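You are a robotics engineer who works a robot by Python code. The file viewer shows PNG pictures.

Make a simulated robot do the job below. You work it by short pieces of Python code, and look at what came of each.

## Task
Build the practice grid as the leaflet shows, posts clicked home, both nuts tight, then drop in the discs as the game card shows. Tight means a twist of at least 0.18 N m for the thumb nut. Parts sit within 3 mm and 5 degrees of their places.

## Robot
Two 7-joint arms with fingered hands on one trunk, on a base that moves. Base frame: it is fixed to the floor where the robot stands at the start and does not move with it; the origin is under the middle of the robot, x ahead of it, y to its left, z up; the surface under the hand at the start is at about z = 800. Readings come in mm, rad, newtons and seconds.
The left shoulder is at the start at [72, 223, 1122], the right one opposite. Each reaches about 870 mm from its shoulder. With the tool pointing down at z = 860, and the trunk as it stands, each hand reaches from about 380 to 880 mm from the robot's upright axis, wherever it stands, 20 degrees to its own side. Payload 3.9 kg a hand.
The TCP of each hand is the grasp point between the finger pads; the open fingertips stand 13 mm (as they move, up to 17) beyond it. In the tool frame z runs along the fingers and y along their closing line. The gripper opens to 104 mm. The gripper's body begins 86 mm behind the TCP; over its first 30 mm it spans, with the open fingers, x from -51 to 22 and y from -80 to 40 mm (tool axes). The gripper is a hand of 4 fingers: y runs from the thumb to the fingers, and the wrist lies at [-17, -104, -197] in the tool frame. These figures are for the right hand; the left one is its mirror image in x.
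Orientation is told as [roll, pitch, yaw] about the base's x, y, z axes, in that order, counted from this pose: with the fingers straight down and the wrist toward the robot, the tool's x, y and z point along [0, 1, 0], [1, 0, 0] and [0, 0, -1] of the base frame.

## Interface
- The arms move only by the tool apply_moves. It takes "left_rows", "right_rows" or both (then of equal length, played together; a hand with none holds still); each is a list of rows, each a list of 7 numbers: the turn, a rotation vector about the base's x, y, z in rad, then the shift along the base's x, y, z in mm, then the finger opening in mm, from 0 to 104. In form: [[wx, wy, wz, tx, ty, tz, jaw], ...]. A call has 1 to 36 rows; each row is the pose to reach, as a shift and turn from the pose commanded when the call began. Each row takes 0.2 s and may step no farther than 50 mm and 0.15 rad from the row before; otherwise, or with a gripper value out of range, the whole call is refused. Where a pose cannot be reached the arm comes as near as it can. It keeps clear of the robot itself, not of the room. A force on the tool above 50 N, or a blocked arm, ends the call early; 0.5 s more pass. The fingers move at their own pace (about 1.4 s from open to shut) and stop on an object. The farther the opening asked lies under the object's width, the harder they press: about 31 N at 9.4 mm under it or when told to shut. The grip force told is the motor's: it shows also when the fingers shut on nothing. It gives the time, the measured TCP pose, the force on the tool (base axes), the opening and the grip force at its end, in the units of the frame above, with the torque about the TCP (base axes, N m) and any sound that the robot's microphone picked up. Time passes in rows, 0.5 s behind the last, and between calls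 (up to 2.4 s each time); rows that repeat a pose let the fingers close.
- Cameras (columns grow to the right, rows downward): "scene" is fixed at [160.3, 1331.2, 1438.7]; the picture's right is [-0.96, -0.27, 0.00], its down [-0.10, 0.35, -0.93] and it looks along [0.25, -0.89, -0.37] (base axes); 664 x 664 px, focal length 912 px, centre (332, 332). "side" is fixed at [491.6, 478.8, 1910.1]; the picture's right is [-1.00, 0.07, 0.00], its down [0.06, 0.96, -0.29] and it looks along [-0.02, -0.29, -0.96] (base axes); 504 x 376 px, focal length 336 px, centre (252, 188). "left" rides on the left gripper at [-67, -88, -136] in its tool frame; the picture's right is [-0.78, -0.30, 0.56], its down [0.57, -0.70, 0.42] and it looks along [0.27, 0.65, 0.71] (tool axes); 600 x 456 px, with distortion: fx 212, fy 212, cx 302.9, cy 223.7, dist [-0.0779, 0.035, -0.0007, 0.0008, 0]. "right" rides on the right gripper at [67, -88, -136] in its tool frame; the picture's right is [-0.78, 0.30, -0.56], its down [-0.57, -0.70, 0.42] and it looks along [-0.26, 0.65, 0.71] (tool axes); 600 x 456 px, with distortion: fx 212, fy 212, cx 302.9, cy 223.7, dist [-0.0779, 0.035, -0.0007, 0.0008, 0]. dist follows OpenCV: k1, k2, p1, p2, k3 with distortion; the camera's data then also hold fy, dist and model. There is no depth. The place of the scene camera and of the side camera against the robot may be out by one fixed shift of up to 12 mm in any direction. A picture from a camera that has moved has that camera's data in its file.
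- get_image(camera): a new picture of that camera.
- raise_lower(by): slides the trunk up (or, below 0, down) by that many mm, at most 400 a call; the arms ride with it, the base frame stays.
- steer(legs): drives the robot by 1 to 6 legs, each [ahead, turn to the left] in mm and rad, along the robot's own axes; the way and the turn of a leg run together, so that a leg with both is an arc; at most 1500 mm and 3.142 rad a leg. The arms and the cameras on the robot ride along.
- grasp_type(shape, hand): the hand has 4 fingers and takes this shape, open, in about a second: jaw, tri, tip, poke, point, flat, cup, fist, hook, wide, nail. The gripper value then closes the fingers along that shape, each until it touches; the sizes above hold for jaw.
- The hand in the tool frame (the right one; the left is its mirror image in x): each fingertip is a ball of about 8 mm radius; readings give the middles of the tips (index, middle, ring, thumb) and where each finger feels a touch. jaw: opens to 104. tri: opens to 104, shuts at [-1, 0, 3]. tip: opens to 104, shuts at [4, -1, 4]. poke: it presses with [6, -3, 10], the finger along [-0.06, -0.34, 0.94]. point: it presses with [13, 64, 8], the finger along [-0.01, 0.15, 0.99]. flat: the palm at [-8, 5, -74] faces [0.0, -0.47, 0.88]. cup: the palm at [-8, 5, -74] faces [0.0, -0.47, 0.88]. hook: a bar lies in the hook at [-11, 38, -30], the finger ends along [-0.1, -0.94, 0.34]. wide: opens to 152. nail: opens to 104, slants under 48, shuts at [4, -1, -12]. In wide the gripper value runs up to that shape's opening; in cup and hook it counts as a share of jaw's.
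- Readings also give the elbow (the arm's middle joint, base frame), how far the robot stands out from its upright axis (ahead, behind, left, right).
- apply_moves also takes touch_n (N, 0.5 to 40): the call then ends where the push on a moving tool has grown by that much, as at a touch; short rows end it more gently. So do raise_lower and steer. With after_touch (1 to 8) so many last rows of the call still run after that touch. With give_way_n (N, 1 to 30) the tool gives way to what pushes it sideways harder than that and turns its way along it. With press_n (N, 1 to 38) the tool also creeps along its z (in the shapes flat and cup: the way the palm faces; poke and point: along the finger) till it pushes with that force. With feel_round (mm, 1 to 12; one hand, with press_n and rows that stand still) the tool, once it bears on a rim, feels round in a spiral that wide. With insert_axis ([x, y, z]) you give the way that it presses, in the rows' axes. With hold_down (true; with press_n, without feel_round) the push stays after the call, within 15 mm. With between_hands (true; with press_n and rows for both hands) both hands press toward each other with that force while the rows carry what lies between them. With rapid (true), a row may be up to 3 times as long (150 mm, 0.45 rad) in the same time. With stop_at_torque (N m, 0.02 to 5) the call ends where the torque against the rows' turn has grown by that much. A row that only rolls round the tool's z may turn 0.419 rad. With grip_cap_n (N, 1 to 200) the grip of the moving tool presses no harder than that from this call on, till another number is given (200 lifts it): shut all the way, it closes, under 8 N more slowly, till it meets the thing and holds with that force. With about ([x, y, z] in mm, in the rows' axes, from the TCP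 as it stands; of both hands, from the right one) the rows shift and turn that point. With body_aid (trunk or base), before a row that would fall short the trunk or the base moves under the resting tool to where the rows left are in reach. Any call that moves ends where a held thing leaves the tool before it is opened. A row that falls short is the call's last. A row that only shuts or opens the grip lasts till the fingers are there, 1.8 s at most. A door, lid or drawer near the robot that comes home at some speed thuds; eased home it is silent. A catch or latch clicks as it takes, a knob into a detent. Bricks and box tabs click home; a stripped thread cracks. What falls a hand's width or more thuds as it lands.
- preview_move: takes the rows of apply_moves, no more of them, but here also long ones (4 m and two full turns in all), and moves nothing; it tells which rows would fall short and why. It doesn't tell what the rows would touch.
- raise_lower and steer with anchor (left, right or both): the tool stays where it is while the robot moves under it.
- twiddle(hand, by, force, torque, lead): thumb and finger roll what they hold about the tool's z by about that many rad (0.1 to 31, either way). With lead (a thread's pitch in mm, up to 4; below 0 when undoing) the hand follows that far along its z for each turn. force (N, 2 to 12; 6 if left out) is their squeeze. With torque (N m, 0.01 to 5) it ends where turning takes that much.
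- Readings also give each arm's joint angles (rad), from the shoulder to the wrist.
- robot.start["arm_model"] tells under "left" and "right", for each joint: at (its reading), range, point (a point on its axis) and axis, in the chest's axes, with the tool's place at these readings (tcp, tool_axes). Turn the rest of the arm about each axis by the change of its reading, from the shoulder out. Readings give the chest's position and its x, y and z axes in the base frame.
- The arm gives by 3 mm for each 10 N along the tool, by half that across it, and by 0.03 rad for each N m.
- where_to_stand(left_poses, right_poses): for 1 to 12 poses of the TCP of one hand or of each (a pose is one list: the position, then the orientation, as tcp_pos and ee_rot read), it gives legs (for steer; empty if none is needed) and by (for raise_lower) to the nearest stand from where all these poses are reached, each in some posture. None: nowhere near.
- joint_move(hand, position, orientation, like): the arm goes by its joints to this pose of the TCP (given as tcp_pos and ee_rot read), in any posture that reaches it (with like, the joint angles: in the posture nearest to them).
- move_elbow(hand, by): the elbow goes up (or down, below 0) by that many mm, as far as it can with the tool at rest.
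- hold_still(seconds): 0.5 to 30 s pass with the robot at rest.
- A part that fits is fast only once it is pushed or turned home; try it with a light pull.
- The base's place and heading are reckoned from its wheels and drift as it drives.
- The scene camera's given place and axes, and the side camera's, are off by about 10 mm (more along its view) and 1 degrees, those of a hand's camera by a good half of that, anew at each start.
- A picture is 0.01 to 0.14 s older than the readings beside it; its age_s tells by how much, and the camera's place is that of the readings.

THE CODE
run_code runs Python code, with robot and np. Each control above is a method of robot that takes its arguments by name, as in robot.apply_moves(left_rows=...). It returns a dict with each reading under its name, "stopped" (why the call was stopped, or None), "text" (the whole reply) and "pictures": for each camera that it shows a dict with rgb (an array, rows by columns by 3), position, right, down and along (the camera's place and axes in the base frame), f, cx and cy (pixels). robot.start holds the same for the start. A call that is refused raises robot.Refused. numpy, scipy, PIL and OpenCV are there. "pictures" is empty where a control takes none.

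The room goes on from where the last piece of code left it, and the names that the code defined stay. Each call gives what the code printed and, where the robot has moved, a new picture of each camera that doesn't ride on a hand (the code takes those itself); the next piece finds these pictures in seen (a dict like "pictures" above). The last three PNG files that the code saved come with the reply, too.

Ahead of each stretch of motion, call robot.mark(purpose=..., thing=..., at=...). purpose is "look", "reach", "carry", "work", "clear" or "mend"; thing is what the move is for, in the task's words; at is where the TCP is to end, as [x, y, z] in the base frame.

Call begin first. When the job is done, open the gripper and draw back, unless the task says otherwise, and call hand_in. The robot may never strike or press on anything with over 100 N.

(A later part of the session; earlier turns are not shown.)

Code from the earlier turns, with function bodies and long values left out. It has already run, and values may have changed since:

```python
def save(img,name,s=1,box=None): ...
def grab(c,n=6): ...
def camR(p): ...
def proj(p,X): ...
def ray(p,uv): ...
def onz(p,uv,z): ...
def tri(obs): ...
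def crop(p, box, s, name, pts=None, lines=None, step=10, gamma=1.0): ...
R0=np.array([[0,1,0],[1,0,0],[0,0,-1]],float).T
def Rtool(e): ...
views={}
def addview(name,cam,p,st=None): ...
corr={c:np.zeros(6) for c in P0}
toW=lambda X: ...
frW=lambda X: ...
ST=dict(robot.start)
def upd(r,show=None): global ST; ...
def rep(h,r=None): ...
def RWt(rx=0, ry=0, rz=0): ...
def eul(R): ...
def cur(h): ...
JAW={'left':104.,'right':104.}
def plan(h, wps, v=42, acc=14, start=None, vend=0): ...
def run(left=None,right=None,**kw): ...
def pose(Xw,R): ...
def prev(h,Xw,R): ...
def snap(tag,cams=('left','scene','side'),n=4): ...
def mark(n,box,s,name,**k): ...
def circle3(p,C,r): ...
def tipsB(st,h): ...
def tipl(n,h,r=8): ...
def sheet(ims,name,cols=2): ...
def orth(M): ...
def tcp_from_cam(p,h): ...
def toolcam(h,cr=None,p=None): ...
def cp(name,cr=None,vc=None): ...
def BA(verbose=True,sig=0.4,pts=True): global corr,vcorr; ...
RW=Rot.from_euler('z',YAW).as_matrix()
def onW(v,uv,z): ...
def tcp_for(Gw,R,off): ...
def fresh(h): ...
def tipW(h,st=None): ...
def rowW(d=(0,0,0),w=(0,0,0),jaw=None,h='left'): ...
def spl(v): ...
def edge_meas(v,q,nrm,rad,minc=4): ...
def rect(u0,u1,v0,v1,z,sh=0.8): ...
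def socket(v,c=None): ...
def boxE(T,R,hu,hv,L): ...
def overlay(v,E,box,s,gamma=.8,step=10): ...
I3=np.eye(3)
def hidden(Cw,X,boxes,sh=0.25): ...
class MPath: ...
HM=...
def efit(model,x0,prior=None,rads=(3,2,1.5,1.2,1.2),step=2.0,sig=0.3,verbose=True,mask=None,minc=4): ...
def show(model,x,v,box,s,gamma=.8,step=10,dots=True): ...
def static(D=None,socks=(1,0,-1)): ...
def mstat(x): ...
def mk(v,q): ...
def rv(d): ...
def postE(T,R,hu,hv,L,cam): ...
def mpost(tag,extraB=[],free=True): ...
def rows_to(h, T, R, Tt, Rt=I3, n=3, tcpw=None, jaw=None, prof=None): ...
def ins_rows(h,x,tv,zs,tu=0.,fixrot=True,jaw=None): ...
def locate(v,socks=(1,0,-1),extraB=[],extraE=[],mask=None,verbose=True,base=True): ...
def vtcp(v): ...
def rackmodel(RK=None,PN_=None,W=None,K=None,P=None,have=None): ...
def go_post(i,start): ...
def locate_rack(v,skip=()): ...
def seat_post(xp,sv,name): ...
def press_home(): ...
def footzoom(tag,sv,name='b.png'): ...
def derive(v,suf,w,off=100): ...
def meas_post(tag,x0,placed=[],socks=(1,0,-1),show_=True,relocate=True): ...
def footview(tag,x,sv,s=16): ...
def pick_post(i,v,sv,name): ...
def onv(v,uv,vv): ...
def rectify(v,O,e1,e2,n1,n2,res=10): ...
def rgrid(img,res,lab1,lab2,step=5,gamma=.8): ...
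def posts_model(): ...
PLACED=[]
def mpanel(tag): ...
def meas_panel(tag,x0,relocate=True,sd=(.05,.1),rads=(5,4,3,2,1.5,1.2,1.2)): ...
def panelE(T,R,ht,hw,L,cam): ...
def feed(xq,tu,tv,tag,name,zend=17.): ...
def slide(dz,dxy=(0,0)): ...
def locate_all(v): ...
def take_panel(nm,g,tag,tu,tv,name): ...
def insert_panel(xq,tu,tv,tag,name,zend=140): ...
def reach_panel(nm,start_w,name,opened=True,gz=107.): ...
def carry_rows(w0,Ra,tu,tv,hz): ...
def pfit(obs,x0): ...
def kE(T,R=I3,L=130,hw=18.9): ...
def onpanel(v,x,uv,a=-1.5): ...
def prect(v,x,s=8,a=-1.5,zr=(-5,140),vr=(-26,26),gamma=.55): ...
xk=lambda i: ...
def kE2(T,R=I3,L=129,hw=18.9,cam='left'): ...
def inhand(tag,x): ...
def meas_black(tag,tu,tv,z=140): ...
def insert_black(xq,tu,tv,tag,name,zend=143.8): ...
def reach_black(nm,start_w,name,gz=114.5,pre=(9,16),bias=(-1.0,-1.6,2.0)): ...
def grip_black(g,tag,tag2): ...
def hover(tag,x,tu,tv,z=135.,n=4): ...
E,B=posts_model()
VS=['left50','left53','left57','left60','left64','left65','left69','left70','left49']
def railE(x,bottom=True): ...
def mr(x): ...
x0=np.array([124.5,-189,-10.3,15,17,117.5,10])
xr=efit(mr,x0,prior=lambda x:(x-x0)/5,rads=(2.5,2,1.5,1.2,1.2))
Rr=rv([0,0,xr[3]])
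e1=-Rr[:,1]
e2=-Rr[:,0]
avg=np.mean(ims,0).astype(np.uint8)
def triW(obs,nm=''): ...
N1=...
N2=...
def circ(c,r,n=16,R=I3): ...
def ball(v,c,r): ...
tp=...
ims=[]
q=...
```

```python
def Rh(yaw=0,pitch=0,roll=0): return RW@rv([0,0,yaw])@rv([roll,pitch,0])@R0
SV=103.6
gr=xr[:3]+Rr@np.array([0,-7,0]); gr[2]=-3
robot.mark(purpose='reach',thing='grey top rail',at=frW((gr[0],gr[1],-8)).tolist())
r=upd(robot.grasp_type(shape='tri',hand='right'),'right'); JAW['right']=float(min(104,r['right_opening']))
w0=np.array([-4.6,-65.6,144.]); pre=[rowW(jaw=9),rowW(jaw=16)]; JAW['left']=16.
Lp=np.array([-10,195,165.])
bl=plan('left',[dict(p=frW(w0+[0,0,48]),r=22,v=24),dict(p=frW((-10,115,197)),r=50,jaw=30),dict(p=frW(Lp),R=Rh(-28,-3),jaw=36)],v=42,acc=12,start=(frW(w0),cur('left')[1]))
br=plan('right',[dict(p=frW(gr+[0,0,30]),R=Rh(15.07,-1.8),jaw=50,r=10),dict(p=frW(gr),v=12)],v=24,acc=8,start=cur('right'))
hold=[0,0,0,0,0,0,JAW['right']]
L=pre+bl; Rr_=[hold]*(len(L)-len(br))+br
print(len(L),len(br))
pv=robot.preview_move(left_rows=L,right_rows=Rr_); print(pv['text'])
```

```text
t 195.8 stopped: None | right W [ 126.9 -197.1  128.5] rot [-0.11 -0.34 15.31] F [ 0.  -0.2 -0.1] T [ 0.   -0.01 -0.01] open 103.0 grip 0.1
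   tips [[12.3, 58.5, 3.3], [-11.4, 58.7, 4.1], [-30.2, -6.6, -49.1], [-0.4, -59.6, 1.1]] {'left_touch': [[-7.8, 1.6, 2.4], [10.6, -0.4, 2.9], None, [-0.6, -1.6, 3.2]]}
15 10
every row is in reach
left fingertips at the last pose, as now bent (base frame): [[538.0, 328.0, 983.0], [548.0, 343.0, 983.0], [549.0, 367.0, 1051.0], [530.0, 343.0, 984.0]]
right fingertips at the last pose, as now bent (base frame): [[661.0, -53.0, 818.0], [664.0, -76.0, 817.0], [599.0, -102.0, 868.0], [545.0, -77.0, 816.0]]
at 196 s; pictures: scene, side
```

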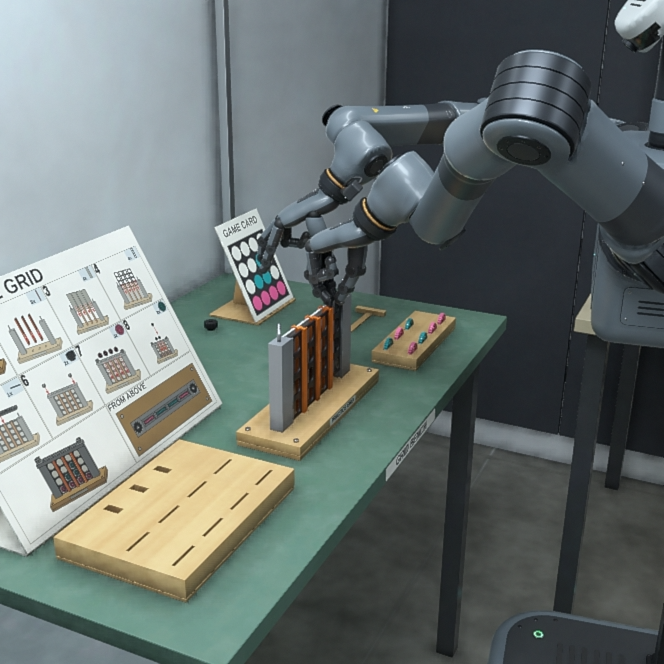

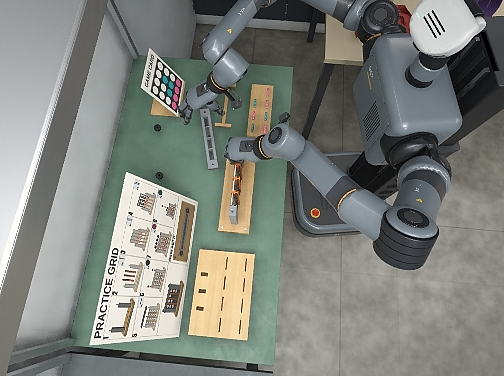

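```python
r=run(left=L+[L[-1]],right=Rr_+[Rr_[-1]])
snap('71',('left','right','scene','side'))
E,B=posts_model(); locate('left71',socks=(),extraE=E,extraB=B+PLACED)
crop(cp('left71'),(0,0,600,456),2,'a.png',step=0,gamma=.8)
tp=tipW('right')
sheet([overlay('right71',railE(xr)+sum([ball('right71',t,8) for t in tp[[0,1,3]]],[]),(100,120,400,400),4,gamma=.7,step=20)],'b.png',cols=1)
print(tp, ((tp-xr[:3])@Rr))
```

```text
t 200.1 stopped: None | left W [ -7.6 194.1 165.5] rot [ -0.06  -2.86 -27.83] F [-0.8  1.  -0.4] T [0.01 0.03 0.  ] open 35.7 grip 0.1
   tips [[-8.7, 25.7, 4.1], [11.8, 25.8, 3.4], [30.5, -6.8, -54.1], [-0.5, -26.0, 3.0]] {"left joints allow a turn about the tool's z of": [1.222, -2.443], "right joints allow a turn about the tool's z of": [2.443, -0.524]}
t 200.1 stopped: None | right W [ 124.1 -196.9   -2.3] rot [ 0.06 -1.72 15.25] F [-0.1 -0.3 -1. ] T [-0.01 -0.   -0.01] open 49.3 grip 0.1
   tips [[9.4, 32.2, 4.1], [-10.9, 31.7, 5.3], [-29.7, -7.0, -54.0], [-0.4, -33.3, 3.1]] {"left joints allow a turn about the tool's z of": [1.222, -2.443], "right joints allow a turn about the tool's z of": [2.443, -0.524]}
left71 score 393 of 537, mad 0.13 corr [ 0.29 -0.3   2.77  0.12  0.2  -0.79] tcp [ -9.09 195.29 165.82]
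[[ 152.81 -179.37   -5.42]
 [ 157.7  -199.07   -6.66]
 [ 123.63 -227.91   51.44]
 [  92.2  -206.05   -6.4 ]] [[ 29.8    2.57   4.94]
 [ 29.4  -17.73   3.7 ]
 [-11.   -36.73  61.79]
 [-35.67  -7.45   3.96]]
at 200 s; pictures: scene, side, a.png, b.png
```

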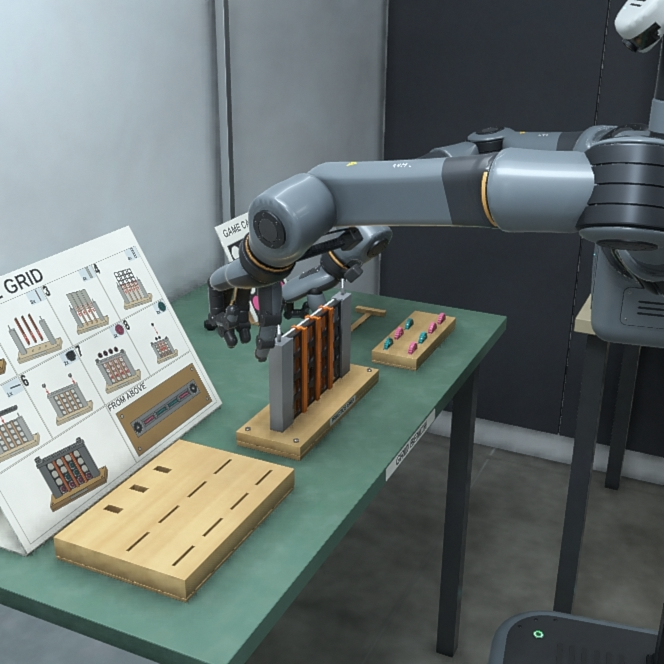

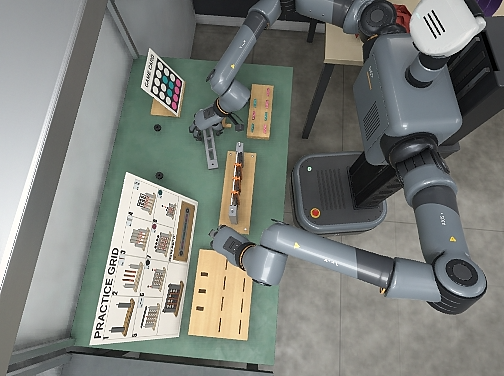

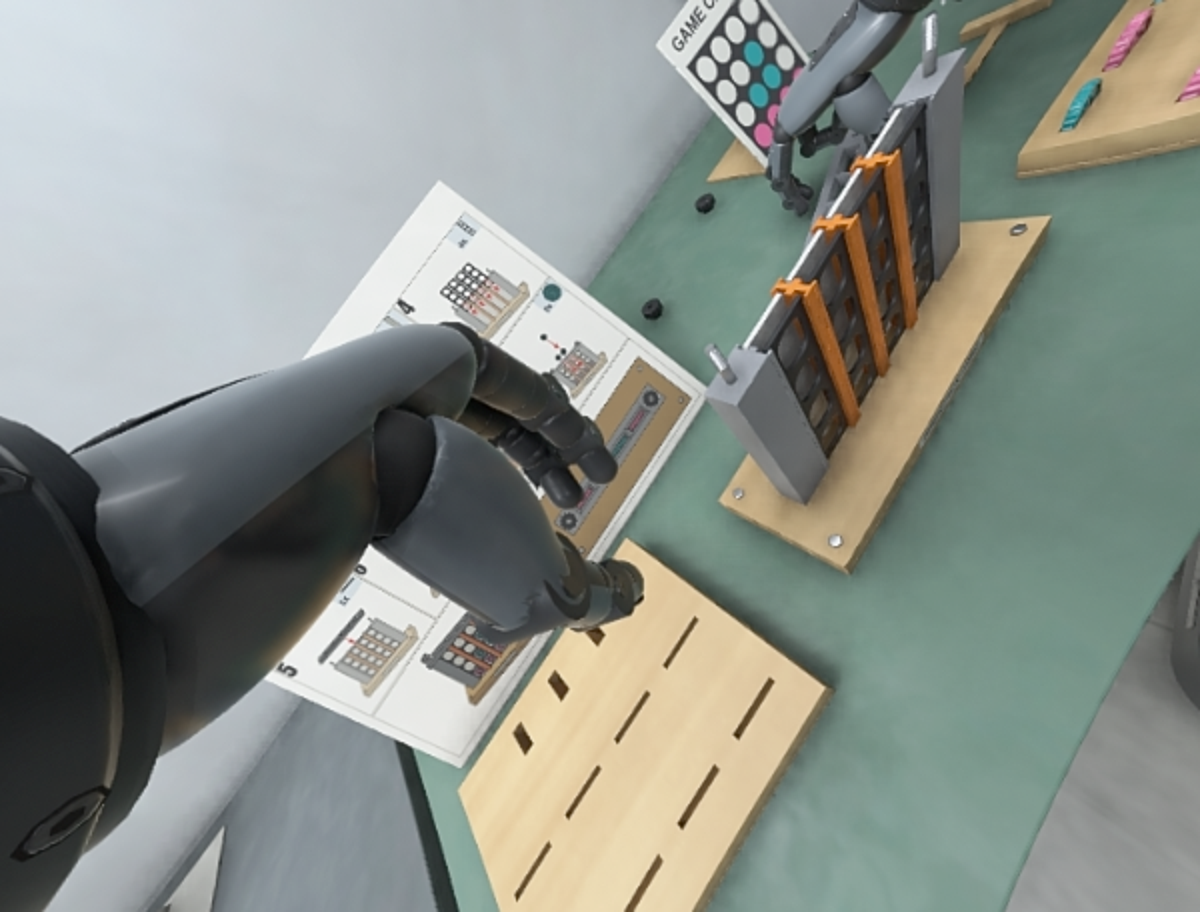

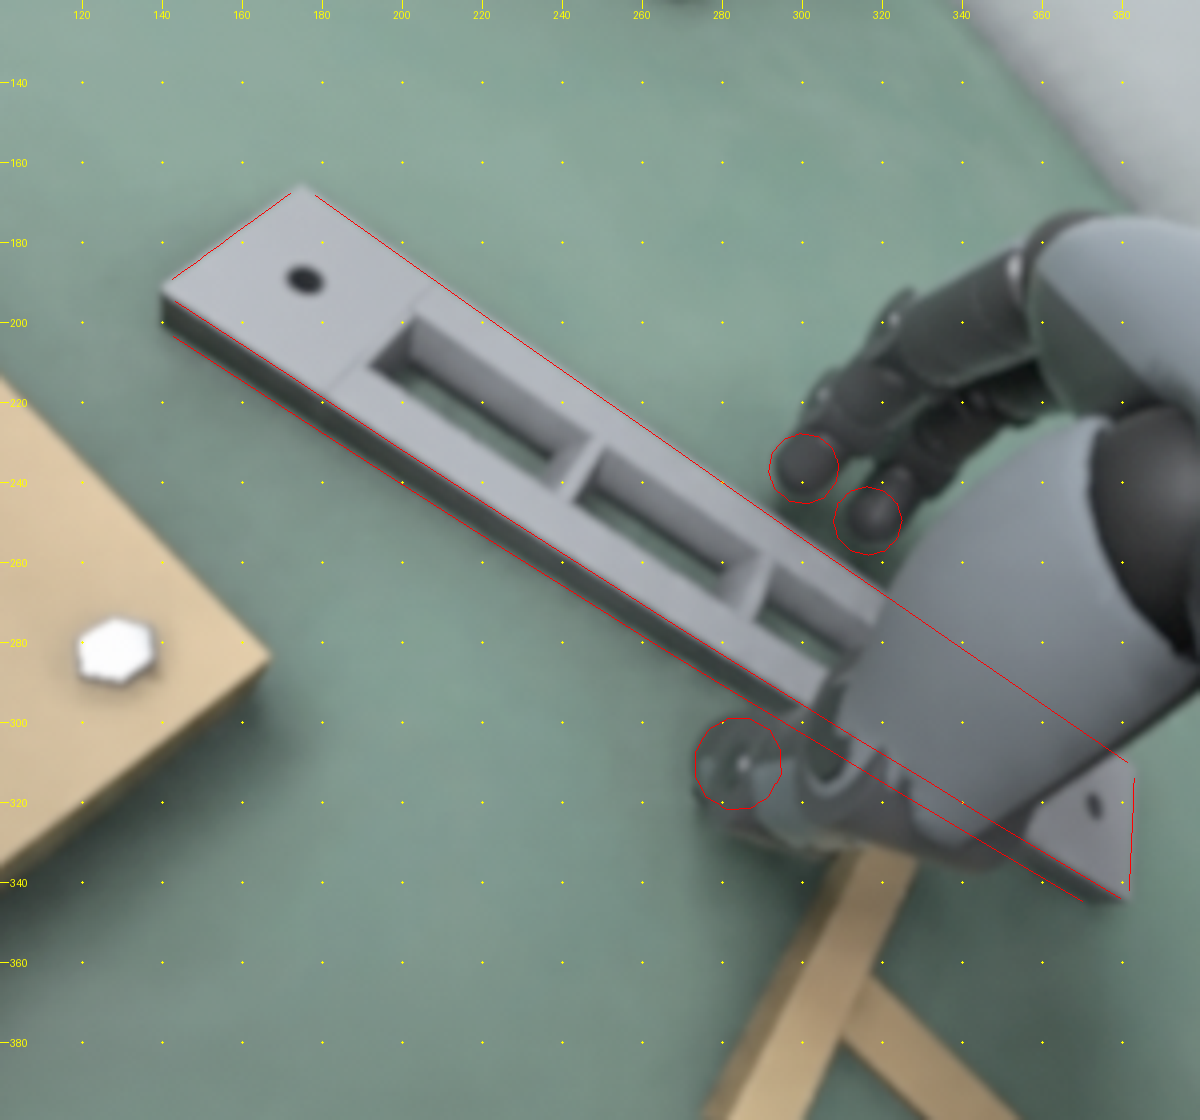

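```python
e=Rr[:,0]*2.6
rows=[rowW(e*min(1,(k+1)/2)+[0,0,-z],jaw=44,h='right') for k,z in enumerate([2,3.8,5.2,6.4,7.5,8.5])]
r=run(right=rows,touch_n=2)
tp=tipW('right'); print(tp, ((tp-xr[:3])@Rr))
```

```text
t 201.6 stopped: stopped in row 5 (right hand): the force on the tool changed by as much as was asked; the commanded pose now lies on the row's line, as far along as the tool got | right W [ 127.  -195.5   -7.8] rot [ 0.06 -1.72 15.25] F [-0.4 -0.2  0.3] T [-0.02  0.02  0.05] open 43.7 grip 0.1
   tips [[8.8, 30.7, 4.9], [-10.6, 30.3, 3.7], [-29.7, -7.0, -54.0], [-0.5, -30.7, 3.3]] {'right_touch': [None, None, None, [4.5, -34.3, 12.9]], "right joints allow a turn about the tool's z of": [2.443, -0.524], 'stopped in row 5 (right hand)': "the force on the tool changed by as much as was asked; the commanded pose now lies on the row's line, as far along as the tool got"}
[[ 154.46 -178.94  -11.77]
 [ 159.14 -197.77  -10.6 ]
 [ 126.54 -226.52   45.94]
 [  97.65 -204.07  -12.02]] [[ 31.5    2.55  -1.41]
 [ 31.12 -16.85  -0.24]
 [ -7.83 -36.14  56.29]
 [-29.89  -6.95  -1.66]]
at 202 s; pictures: scene, side
```

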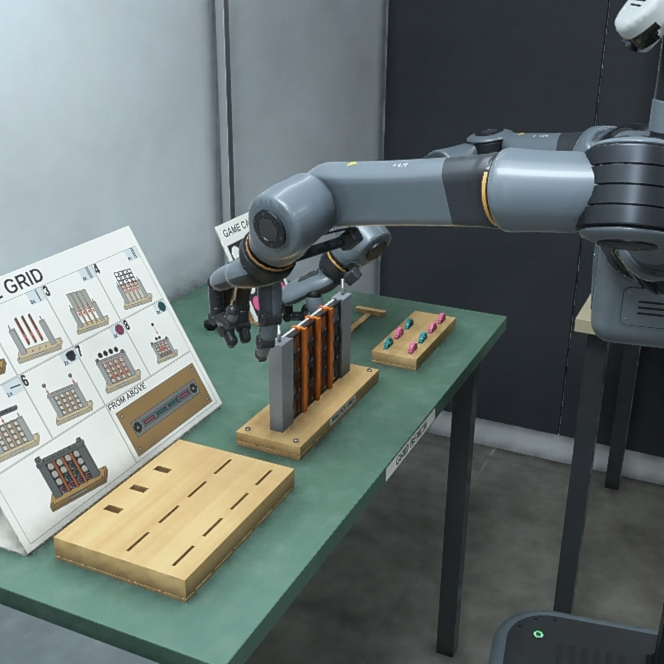

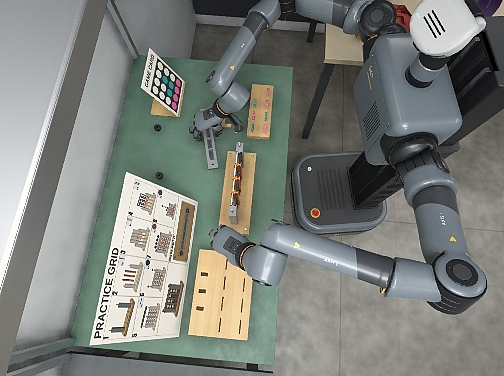

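```python
w=Rr[:,1]*1.9; d=np.array([0,0,-1.5])-Rr[:,0]*0.4
r=run(right=[rowW(d,w,jaw=39,h='right'),rowW(d,w,jaw=0,h='right')],grip_cap_n=16)
tp=tipW('right'); print(tp, ((tp-xr[:3])@Rr))
p,R_=cur('right'); print([((toW(p+R_@np.array(t))-xr[:3])@Rr).round(1).tolist() for t in r.get('right_touch',[]) if t])
snap('72',('right','left'))
sheet([overlay('right72',railE(xr)+sum([ball('right72',t,8) for t in tp[[0,1,3]]],[]),(100,120,400,400),4,gamma=.7,step=20)],'b.png',cols=1)
```

```text
t 202.7 stopped: None | right W [ 125.5 -195.6   -8.4] rot [ 0.06  0.29 15.31] F [0.5 0.1 1.3] T [ 0.01 -0.01  0.02] open 32.3 grip 16.0
   tips [[8.8, 24.0, 3.4], [-10.8, 23.2, 3.3], [-29.9, -7.4, -61.4], [-0.3, -20.8, 2.3]] {'right_touch': [[9.5, 18.2, 3.0], [-11.2, 18.5, 3.2], None, [0.4, -15.8, 2.0]], "right joints allow a turn about the tool's z of": [2.269, -0.524]}
[[ 146.32 -180.77  -11.91]
 [ 150.72 -199.89  -11.83]
 [ 126.58 -226.36   53.01]
 [ 105.52 -201.38  -10.6 ]] [[ 23.16   2.9   -1.55]
 [ 22.45 -16.7   -1.47]
 [ -7.75 -36.    63.36]
 [-21.59  -6.39  -0.24]]
[[17.4, 3.6, -1.1], [17.7, -17.1, -1.3], [-16.6, -5.7, 0.0]]
at 203 s; pictures: scene, side, b.png
```

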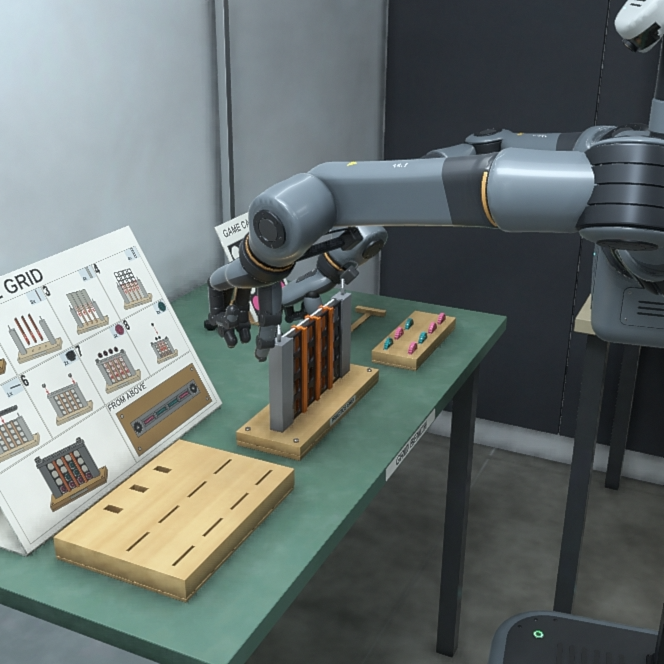

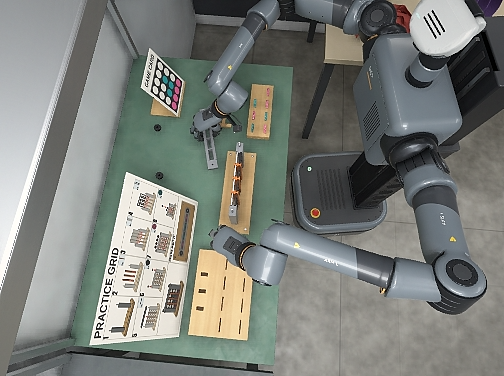

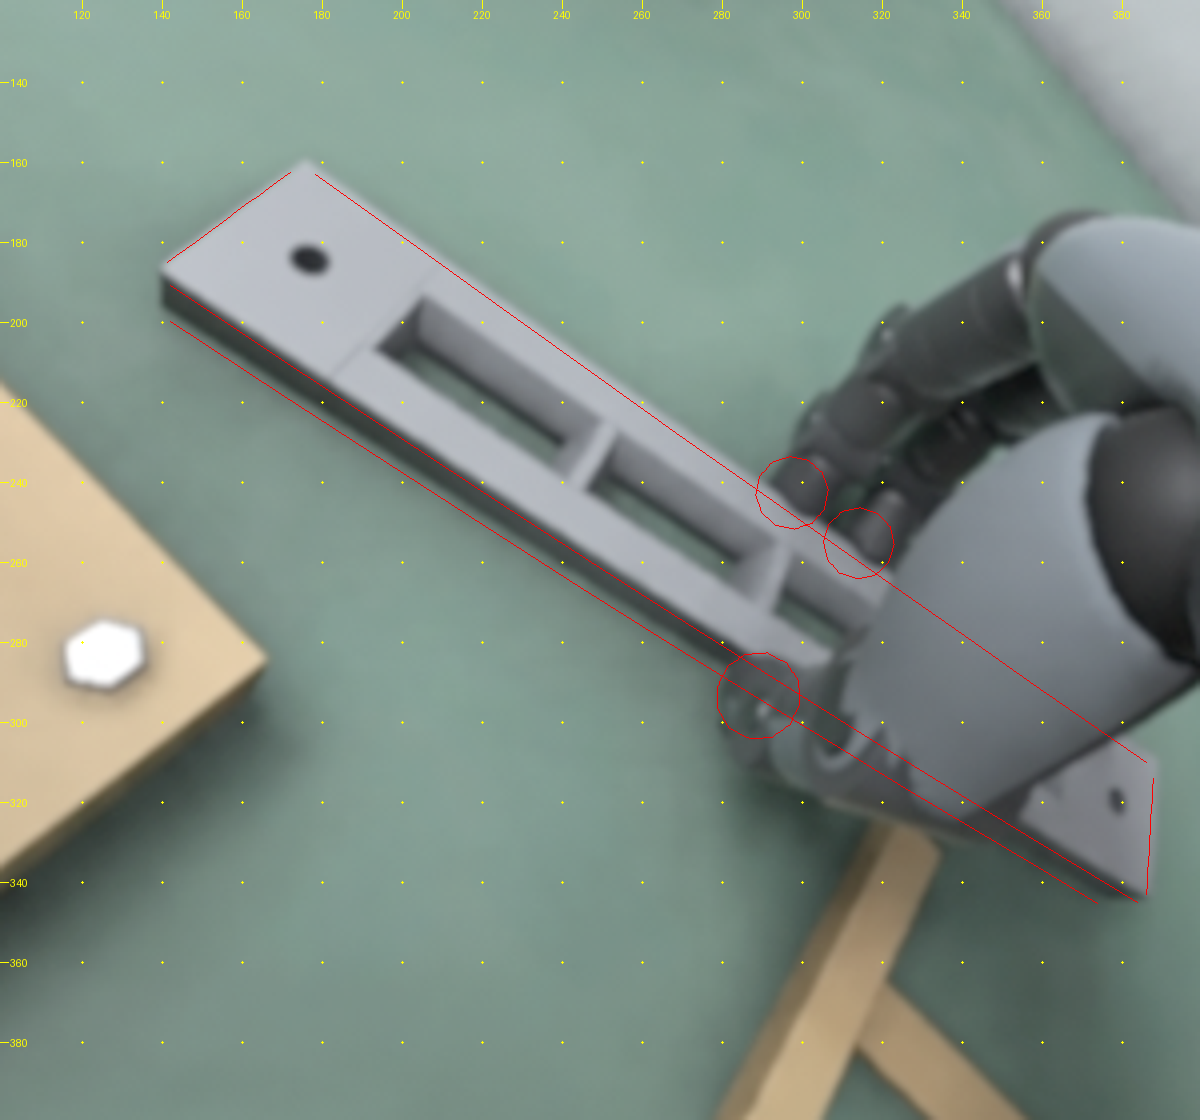

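```python
robot.mark(purpose='carry',thing='grey top rail',at=frW((0,-6.5,145)).tolist())
r=run(right=[rowW((0,0,z),h='right') for z in (3,9,16)])
snap('73',('right',))
tp=tipW('right')
def railpose(x): return x[:3],rv(x[3:6])
def railE2(T,R,hw=17.14,hl=117.92,th=10.,cam='right'):
    c=lambda a,b,z=0:T+R@np.array([a,b,z]); E=[]
    for s in(1,-1): E+=[(c(s*hw,10),c(s*hw,hl-3)),(c(-hw+3,s*hl),c(hw-3,s*hl))]
    return E
sheet([crop(cp('right72'),(120,140,400,370),4,None,gamma=.7,step=20),crop(cp('right73'),(120,140,400,370),4,None,gamma=.7,step=20)],'b.png',cols=2)
```

```text
t 203.7 stopped: None | right W [ 125.7 -197.3    5.7] rot [-0.06  0.29 15.31] F [ 1.   0.6 -0.2] T [ 0.03 -0.07 -0.02] open 31.4 grip 15.7
   tips [[8.9, 24.3, 3.3], [-10.8, 23.2, 3.3], [-29.9, -4.8, -63.5], [-0.3, -20.8, 2.3]] {'right_touch': [[9.2, 18.5, 3.9], [-11.4, 19.2, 3.3], None, [0.2, -14.3, 2.6]], "right joints allow a turn about the tool's z of": [2.443, -0.524]}
at 204 s; pictures: scene, side
```

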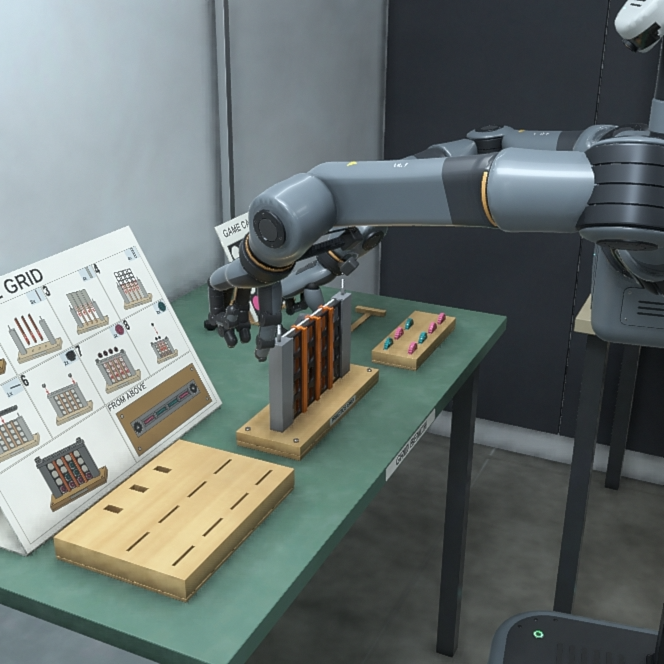

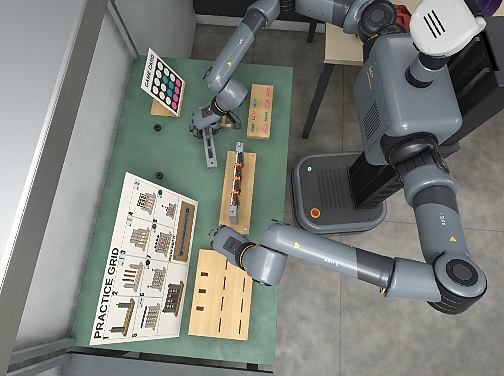

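```python
def holes(v):
    # dark-blob centres of the two holes in the right camera's picture
    from scipy import ndimage as ni
    g=cp(v)['rgb'].astype(float).mean(2); out=[]
    for (x,y),w in(((177,184),14),((379,319),6)):
        sub=ni.gaussian_filter(g[y-w:y+w+1,x-w:x+w+1],1); j,i=np.unravel_index(sub.argmin(),sub.shape); y0,x0=y-w+j,x-w+i; k=8 if w>6 else 5
        s=g[y0-k:y0+k+1,x0-k:x0+k+1]; wt=np.clip(np.percentile(s,70)-s-4,0,None); Y,X=np.mgrid[-k:k+1,-k:k+1]
        out.append((x0+(wt*X).sum()/wt.sum(),y0+(wt*Y).sum()/wt.sum()))
    return np.array(out)
print(holes('right72'),holes('right73'))
sheet([crop(cp('right72'),(120,140,400,370),3,None,gamma=.7,step=20),crop(cp('right73'),(120,140,400,370),3,None,gamma=.7,step=20)],'d73.png',cols=2)
```

```text
[[176.98 184.53]
 [378.3  319.93]] [[176.86 184.86]
 [378.27 320.  ]]
at 204 s; pictures: d73.png
```

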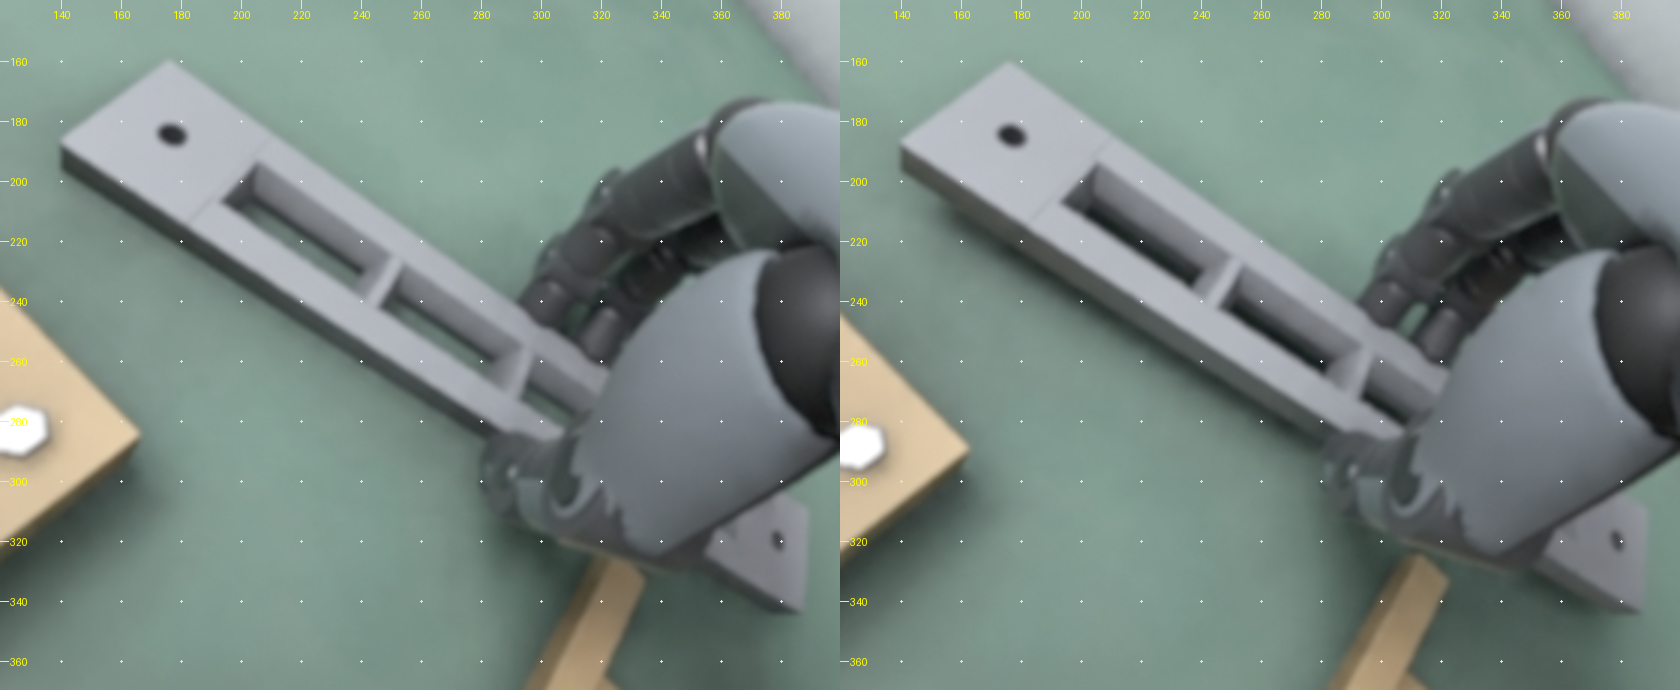

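```python
endR=np.array([-0.8,-6.2,178.5])
br=plan('right',[dict(p=frW((126,-192,165)),r=70,v=36),dict(p=frW((55,-35,196)),R=Rh(3,0.3,-0.5),r=45),dict(p=frW(endR+[2,0,8]),R=Rh(0.24,0.3,-1.2),r=8,v=22),dict(p=frW(endR),v=8)],v=36,acc=9,start=cur('right'))
pv=robot.preview_move(right_rows=br); print(len(br),pv['text'][:300])
if 'every row is in reach' in pv['text']:
    r=run(right=br+[br[-1]]*2); print(r['right_joint angles'],r['right_elbow'])
    snap('74',('left','right','scene','side'))
    crop(cp('left74'),(300,0,600,260),4,'a74.png',step=20,gamma=.8)
    crop(cp('right74'),(100,100,450,420),3,'b74.png',step=20,gamma=.8)
    crop(cp('scene74'),(250,230,380,370),7,'c74.png',step=10,gamma=.8)
```

```text
16 every row is in reach
right fingertips at the last pose, as now bent (base frame): [[538.0, 143.0, 996.0], [535.0, 124.0, 998.0], [504.0, 111.0, 1065.0], [492.0, 142.0, 999.0]]
t 207.3 stopped: None | right W [  2.9  -5.2 180.7] rot [-1.03  0.23  0.24] F [-0.8  0.4  0. ] T [0.04 0.02 0.  ] open 31.5 grip 16.4
   tips [[8.9, 24.3, 3.3], [-10.8, 23.2, 3.3], [-29.9, -4.8, -63.5], [-0.3, -20.8, 2.3]] {'left_mean force': [0.02, -0.11, -0.32], 'right_mean force': [0.09, -0.18, -0.51], 'right_touch': [[8.8, 19.2, 4.3], [-11.2, 18.8, 3.9], None, [-0.3, -14.6, 1.9]], "right joints allow a turn about the tool's z of": [1.047, -1.047]}
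[1.705, 0.389, -1.182, 1.445, -2.077, 1.679, -1.648] [375.2, -201.2, 1193.0]
at 207 s; pictures: scene, side, a74.png, b74.png, c74.png
```

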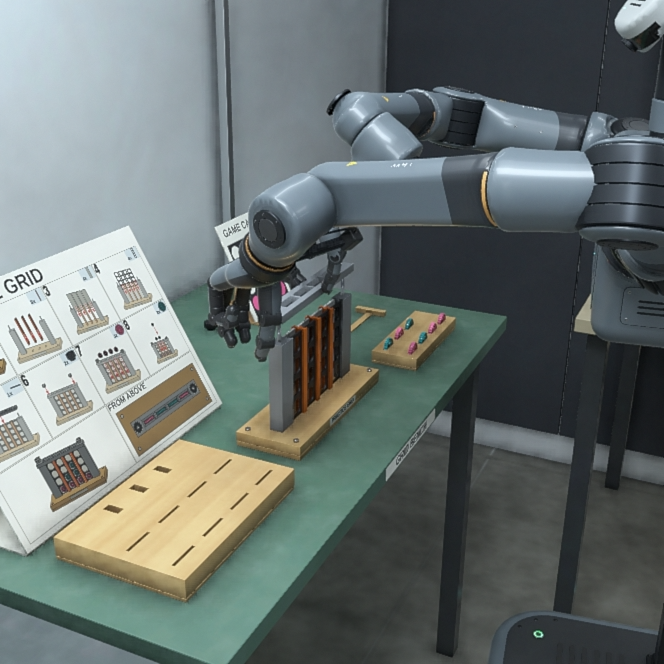

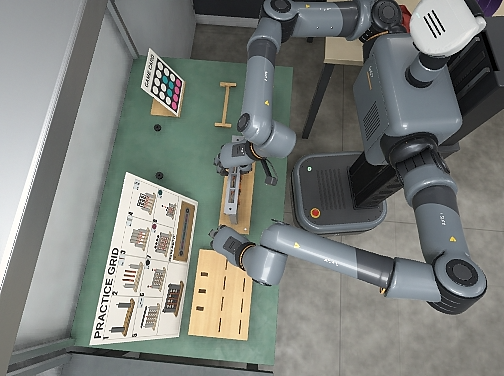

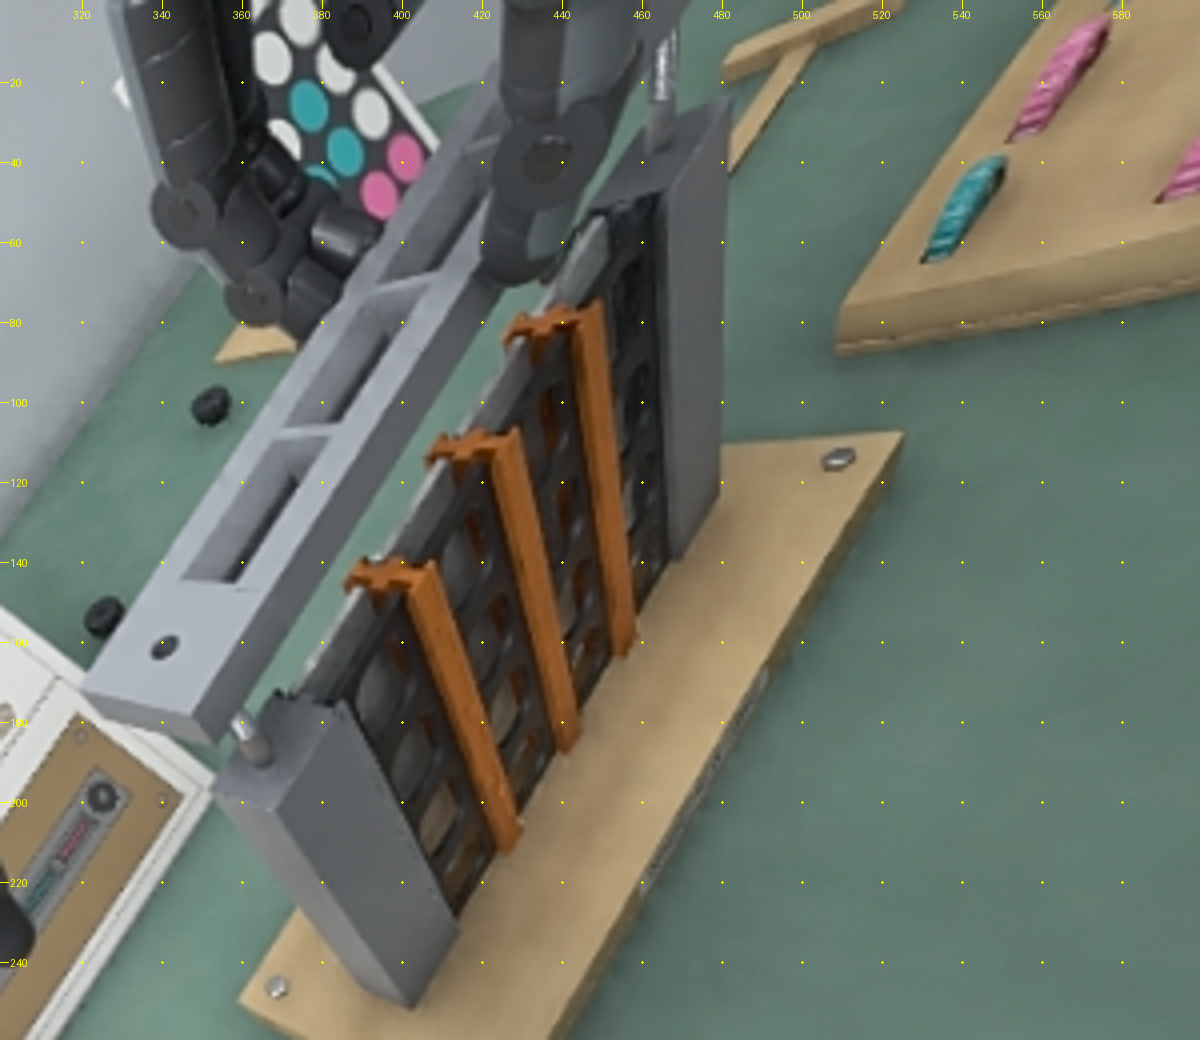

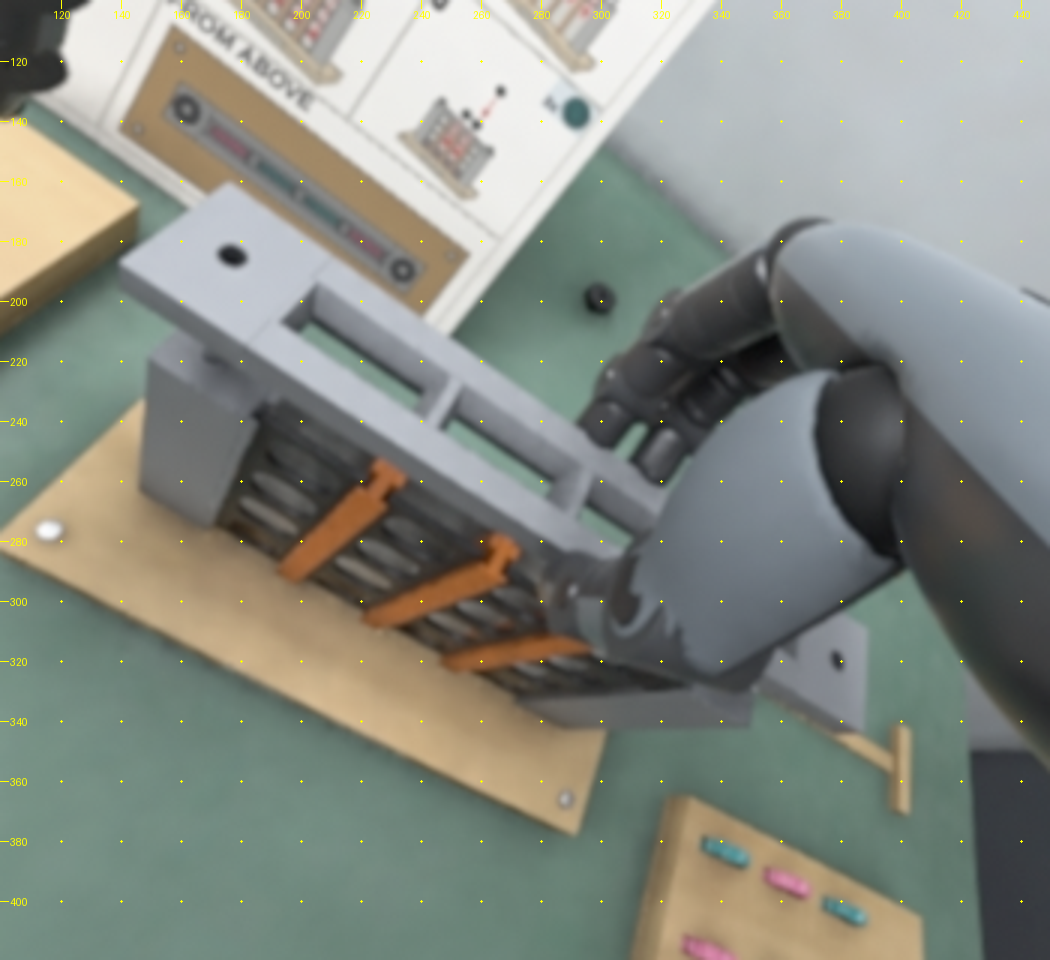

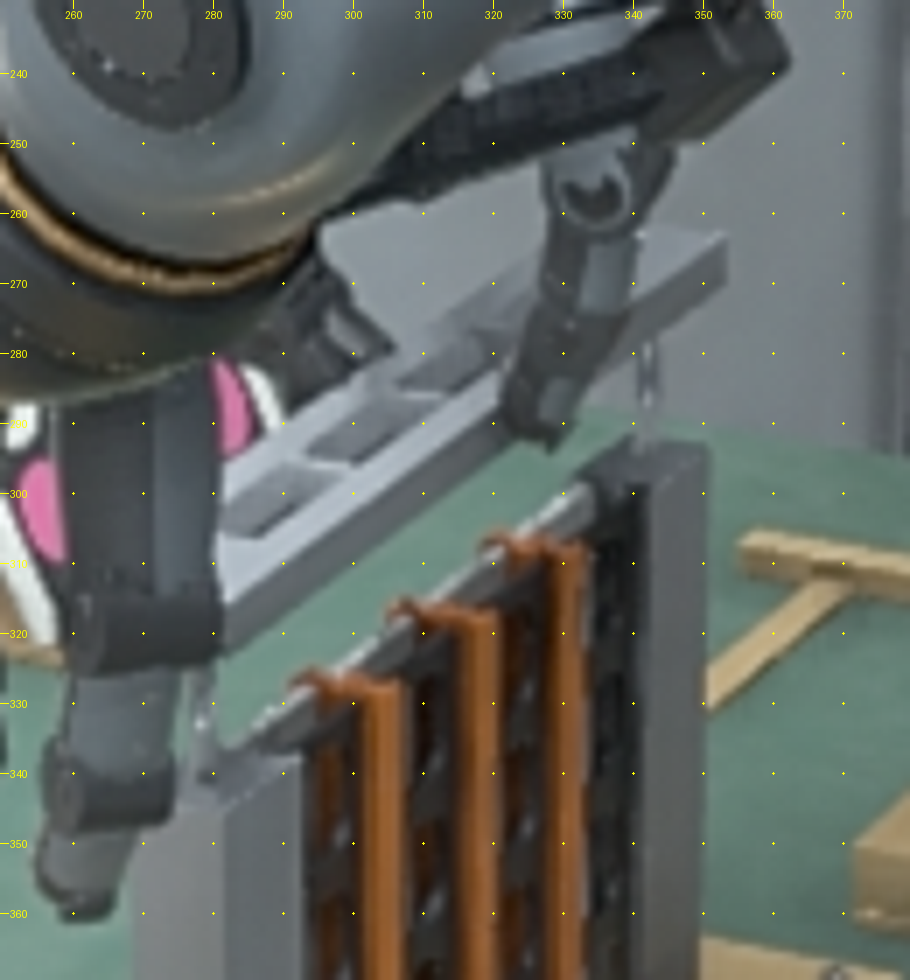

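```python
print(HM.keys())
RH_=[17.14,117.92,10.3,103.75,3.25]
def railE3(x,cam):
    T=x[:3];R=rv(x[3:6]); hw,hl,th,hv,hr=x[6:11]; c=lambda a,b,z=0:T+R@np.array([a,b,z])
    if cam=='scene': return [(c(-hw,20),c(-hw,85)),(c(-hw,20,-th),c(-hw,85,-th)),(c(-hw,-115),c(-hw,-75)),(c(-hw,-115,-th),c(-hw,-70,-th)),(c(-hw,-hl,-1.5),c(-hw,-hl,-th+1.5))]
    E=[(c(hw,25),c(hw,hl-3)),(c(-hw,20),c(-hw,hl-3)),(c(-hw,20,-th),c(-hw,hl-3,-th)),(c(-hw+3,hl),c(hw-3,hl))]+circ(c(0,hv),hr,8,R)
    if cam=='left': E+=[(c(-hw+3,hl,-th),c(hw-3,hl,-th)),(c(hw,hl,-1.5),c(hw,hl,-th+1.5))]
    else: E+=[(c(-hw+3,-hl),c(hw-3,-hl)),(c(-hw,-hl+3),c(-hw,-85)),(c(-hw,hl,-1.5),c(-hw,hl,-th+1.5))]
    return E
def meas_rail(tag,x0,free=False,plot=True):
    x0=np.r_[x0[:6],RH_]; E,B=posts_model(); box=[(x0[:3]-[0,0,12],rv(x0[3:6]),20,121,14),(np.array([x0[0],-5,x0[2]-14]),I3,45,30,100)]
    for c in('left','right'): locate(c+tag,socks=(),extraE=E,extraB=B+PLACED+box)
    vs=[c+tag for c in('left','right','scene')]
    m=lambda x:({v:cp(v) for v in vs},[(v,A,B) for v in vs for A,B in railE3(x,views[v]['cam'])],[])
    sd=[5,5,5,2,3,2]+([.3,.3,1,.3,.3] if free else [.03,.03,.05,.03,.05])
    x=efit(m,x0,prior=lambda x:(x-x0)/sd,rads=(4,3,2),sig=.7,verbose=False); x=efit(m,x,prior=lambda x:(x-x0)/sd,rads=(1.8,1.5,1.5))
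    R=rv(x[3:6]); print('rail',x,'sd',efit.sd[:6])
    for s in(1,-1): print(' hole bottom',x[:3]+R@[0,s*x[9],-x[8]]-[0,s*SV,0])
    if plot: sheet([show(m,x,'left'+tag,(310,60,440,220),5),show(m,x,'right'+tag,(130,150,400,360),3),show(m,x,'scene'+tag,(265,250,365,360),6)],'r'+tag+'.png',cols=3)
    return x
x74=meas_rail('74',[3,1,178,-1.2,0,0],free=True)
```

```text
dict_keys(['left', 'right'])
left74 score 357 of 493, mad 0.14 corr [ 1.05 -0.36  2.25 -0.08 -0.12 -0.88] tcp [ -8.91 195.23 166.18]
right74 score 135 of 197, mad 0.17 corr [ 0.55 -2.15 -0.73 -1.63  0.1  -1.12] tcp [  1.41  -3.35 181.04]
left74 n 162 mad 0.06 {}
right74 n 168 mad 0.07 {28: -0.4}
scene74 n 41 mad 0.08 {}
rail [  3.3    2.75 179.75  -0.83   0.25   0.37  17.04 117.94  11.6  103.99   3.14] sd [0.09 0.15 0.11 0.06 0.2  0.05]
 hole bottom [  2.57   2.95 166.64]
 hole bottom [  3.93   2.2  169.66]
at 207 s; pictures: none, as the robot has not moved
```

```python
RH_=[17.06,117.94,11.6,103.9,3.15]
def rail_rows(tag,x,Tt,Rt,n=3,prof=None):
    return rows_to('right',x[:3],rv(x[3:6]),Tt,Rt=Rt,n=n,tcpw=toW(vtcp('right'+tag)[0]),prof=prof)
rows=rail_rows('74',x74,(0,0,174),rv([-0.9,0.1,0]),n=3,prof=[.15,.6,1])
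r=run(right=rows+[rows[-1]])
snap('75',('left','right','scene'))
x75=meas_rail('75',[0,0,174,-0.9,0.1,0],plot=False)
def plot_rail(tag,x):
    vs=[c+tag for c in('left','right','scene')]; m=lambda x:({v:cp(v) for v in vs},[(v,A,B) for v in vs for A,B in railE3(x,views[v]['cam'])],[])
    sheet([show(m,x,'left'+tag,(310,60,440,220),5),show(m,x,'right'+tag,(130,150,350,360),3),show(m,x,'scene'+tag,(265,250,365,360),6)],'r'+tag+'.png',cols=3)
plot_rail('75',x75)
```

```text
t 208.3 stopped: None | right W [ -3.5  -7.4 174.1] rot [-1.49  0.   -0.22] F [-0.5 -1.  -0.4] T [-0.02 -0.    0.02] open 31.5 grip 16.1
   tips [[8.9, 24.3, 3.3], [-10.8, 23.2, 3.3], [-29.9, -4.8, -63.5], [-0.3, -20.8, 2.3]] {'right_touch': [[10.2, 19.3, 4.3], [-11.3, 18.8, 2.8], None, [-0.3, -14.2, 1.3]], "right joints allow a turn about the tool's z of": [1.047, -1.222]}
left75 score 353 of 480, mad 0.14 corr [-1.54  0.84  3.57  0.71  0.89 -0.64] tcp [ -9.17 195.46 165.33]
right75 score 138 of 189, mad 0.14 corr [-2.33 -4.37 -1.42 -1.33 -0.36 -1.27] tcp [ -4.4   -6.19 174.39]
left75 n 160 mad 0.11 {}
right75 n 172 mad 0.1 {28: -0.5}
scene75 n 41 mad 0.23 {30: 0.4}
rail [ -2.38   0.08 172.95  -1.35   0.27  -0.06  17.1  117.93  11.61 103.9    3.15] sd [0.06 0.04 0.07 0.04 0.14 0.03]
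 hole bottom [ -2.33   0.08 158.89]
 hole bottom [ -2.55  -0.47 163.8 ]
at 208 s; pictures: scene, side, r75.png
```

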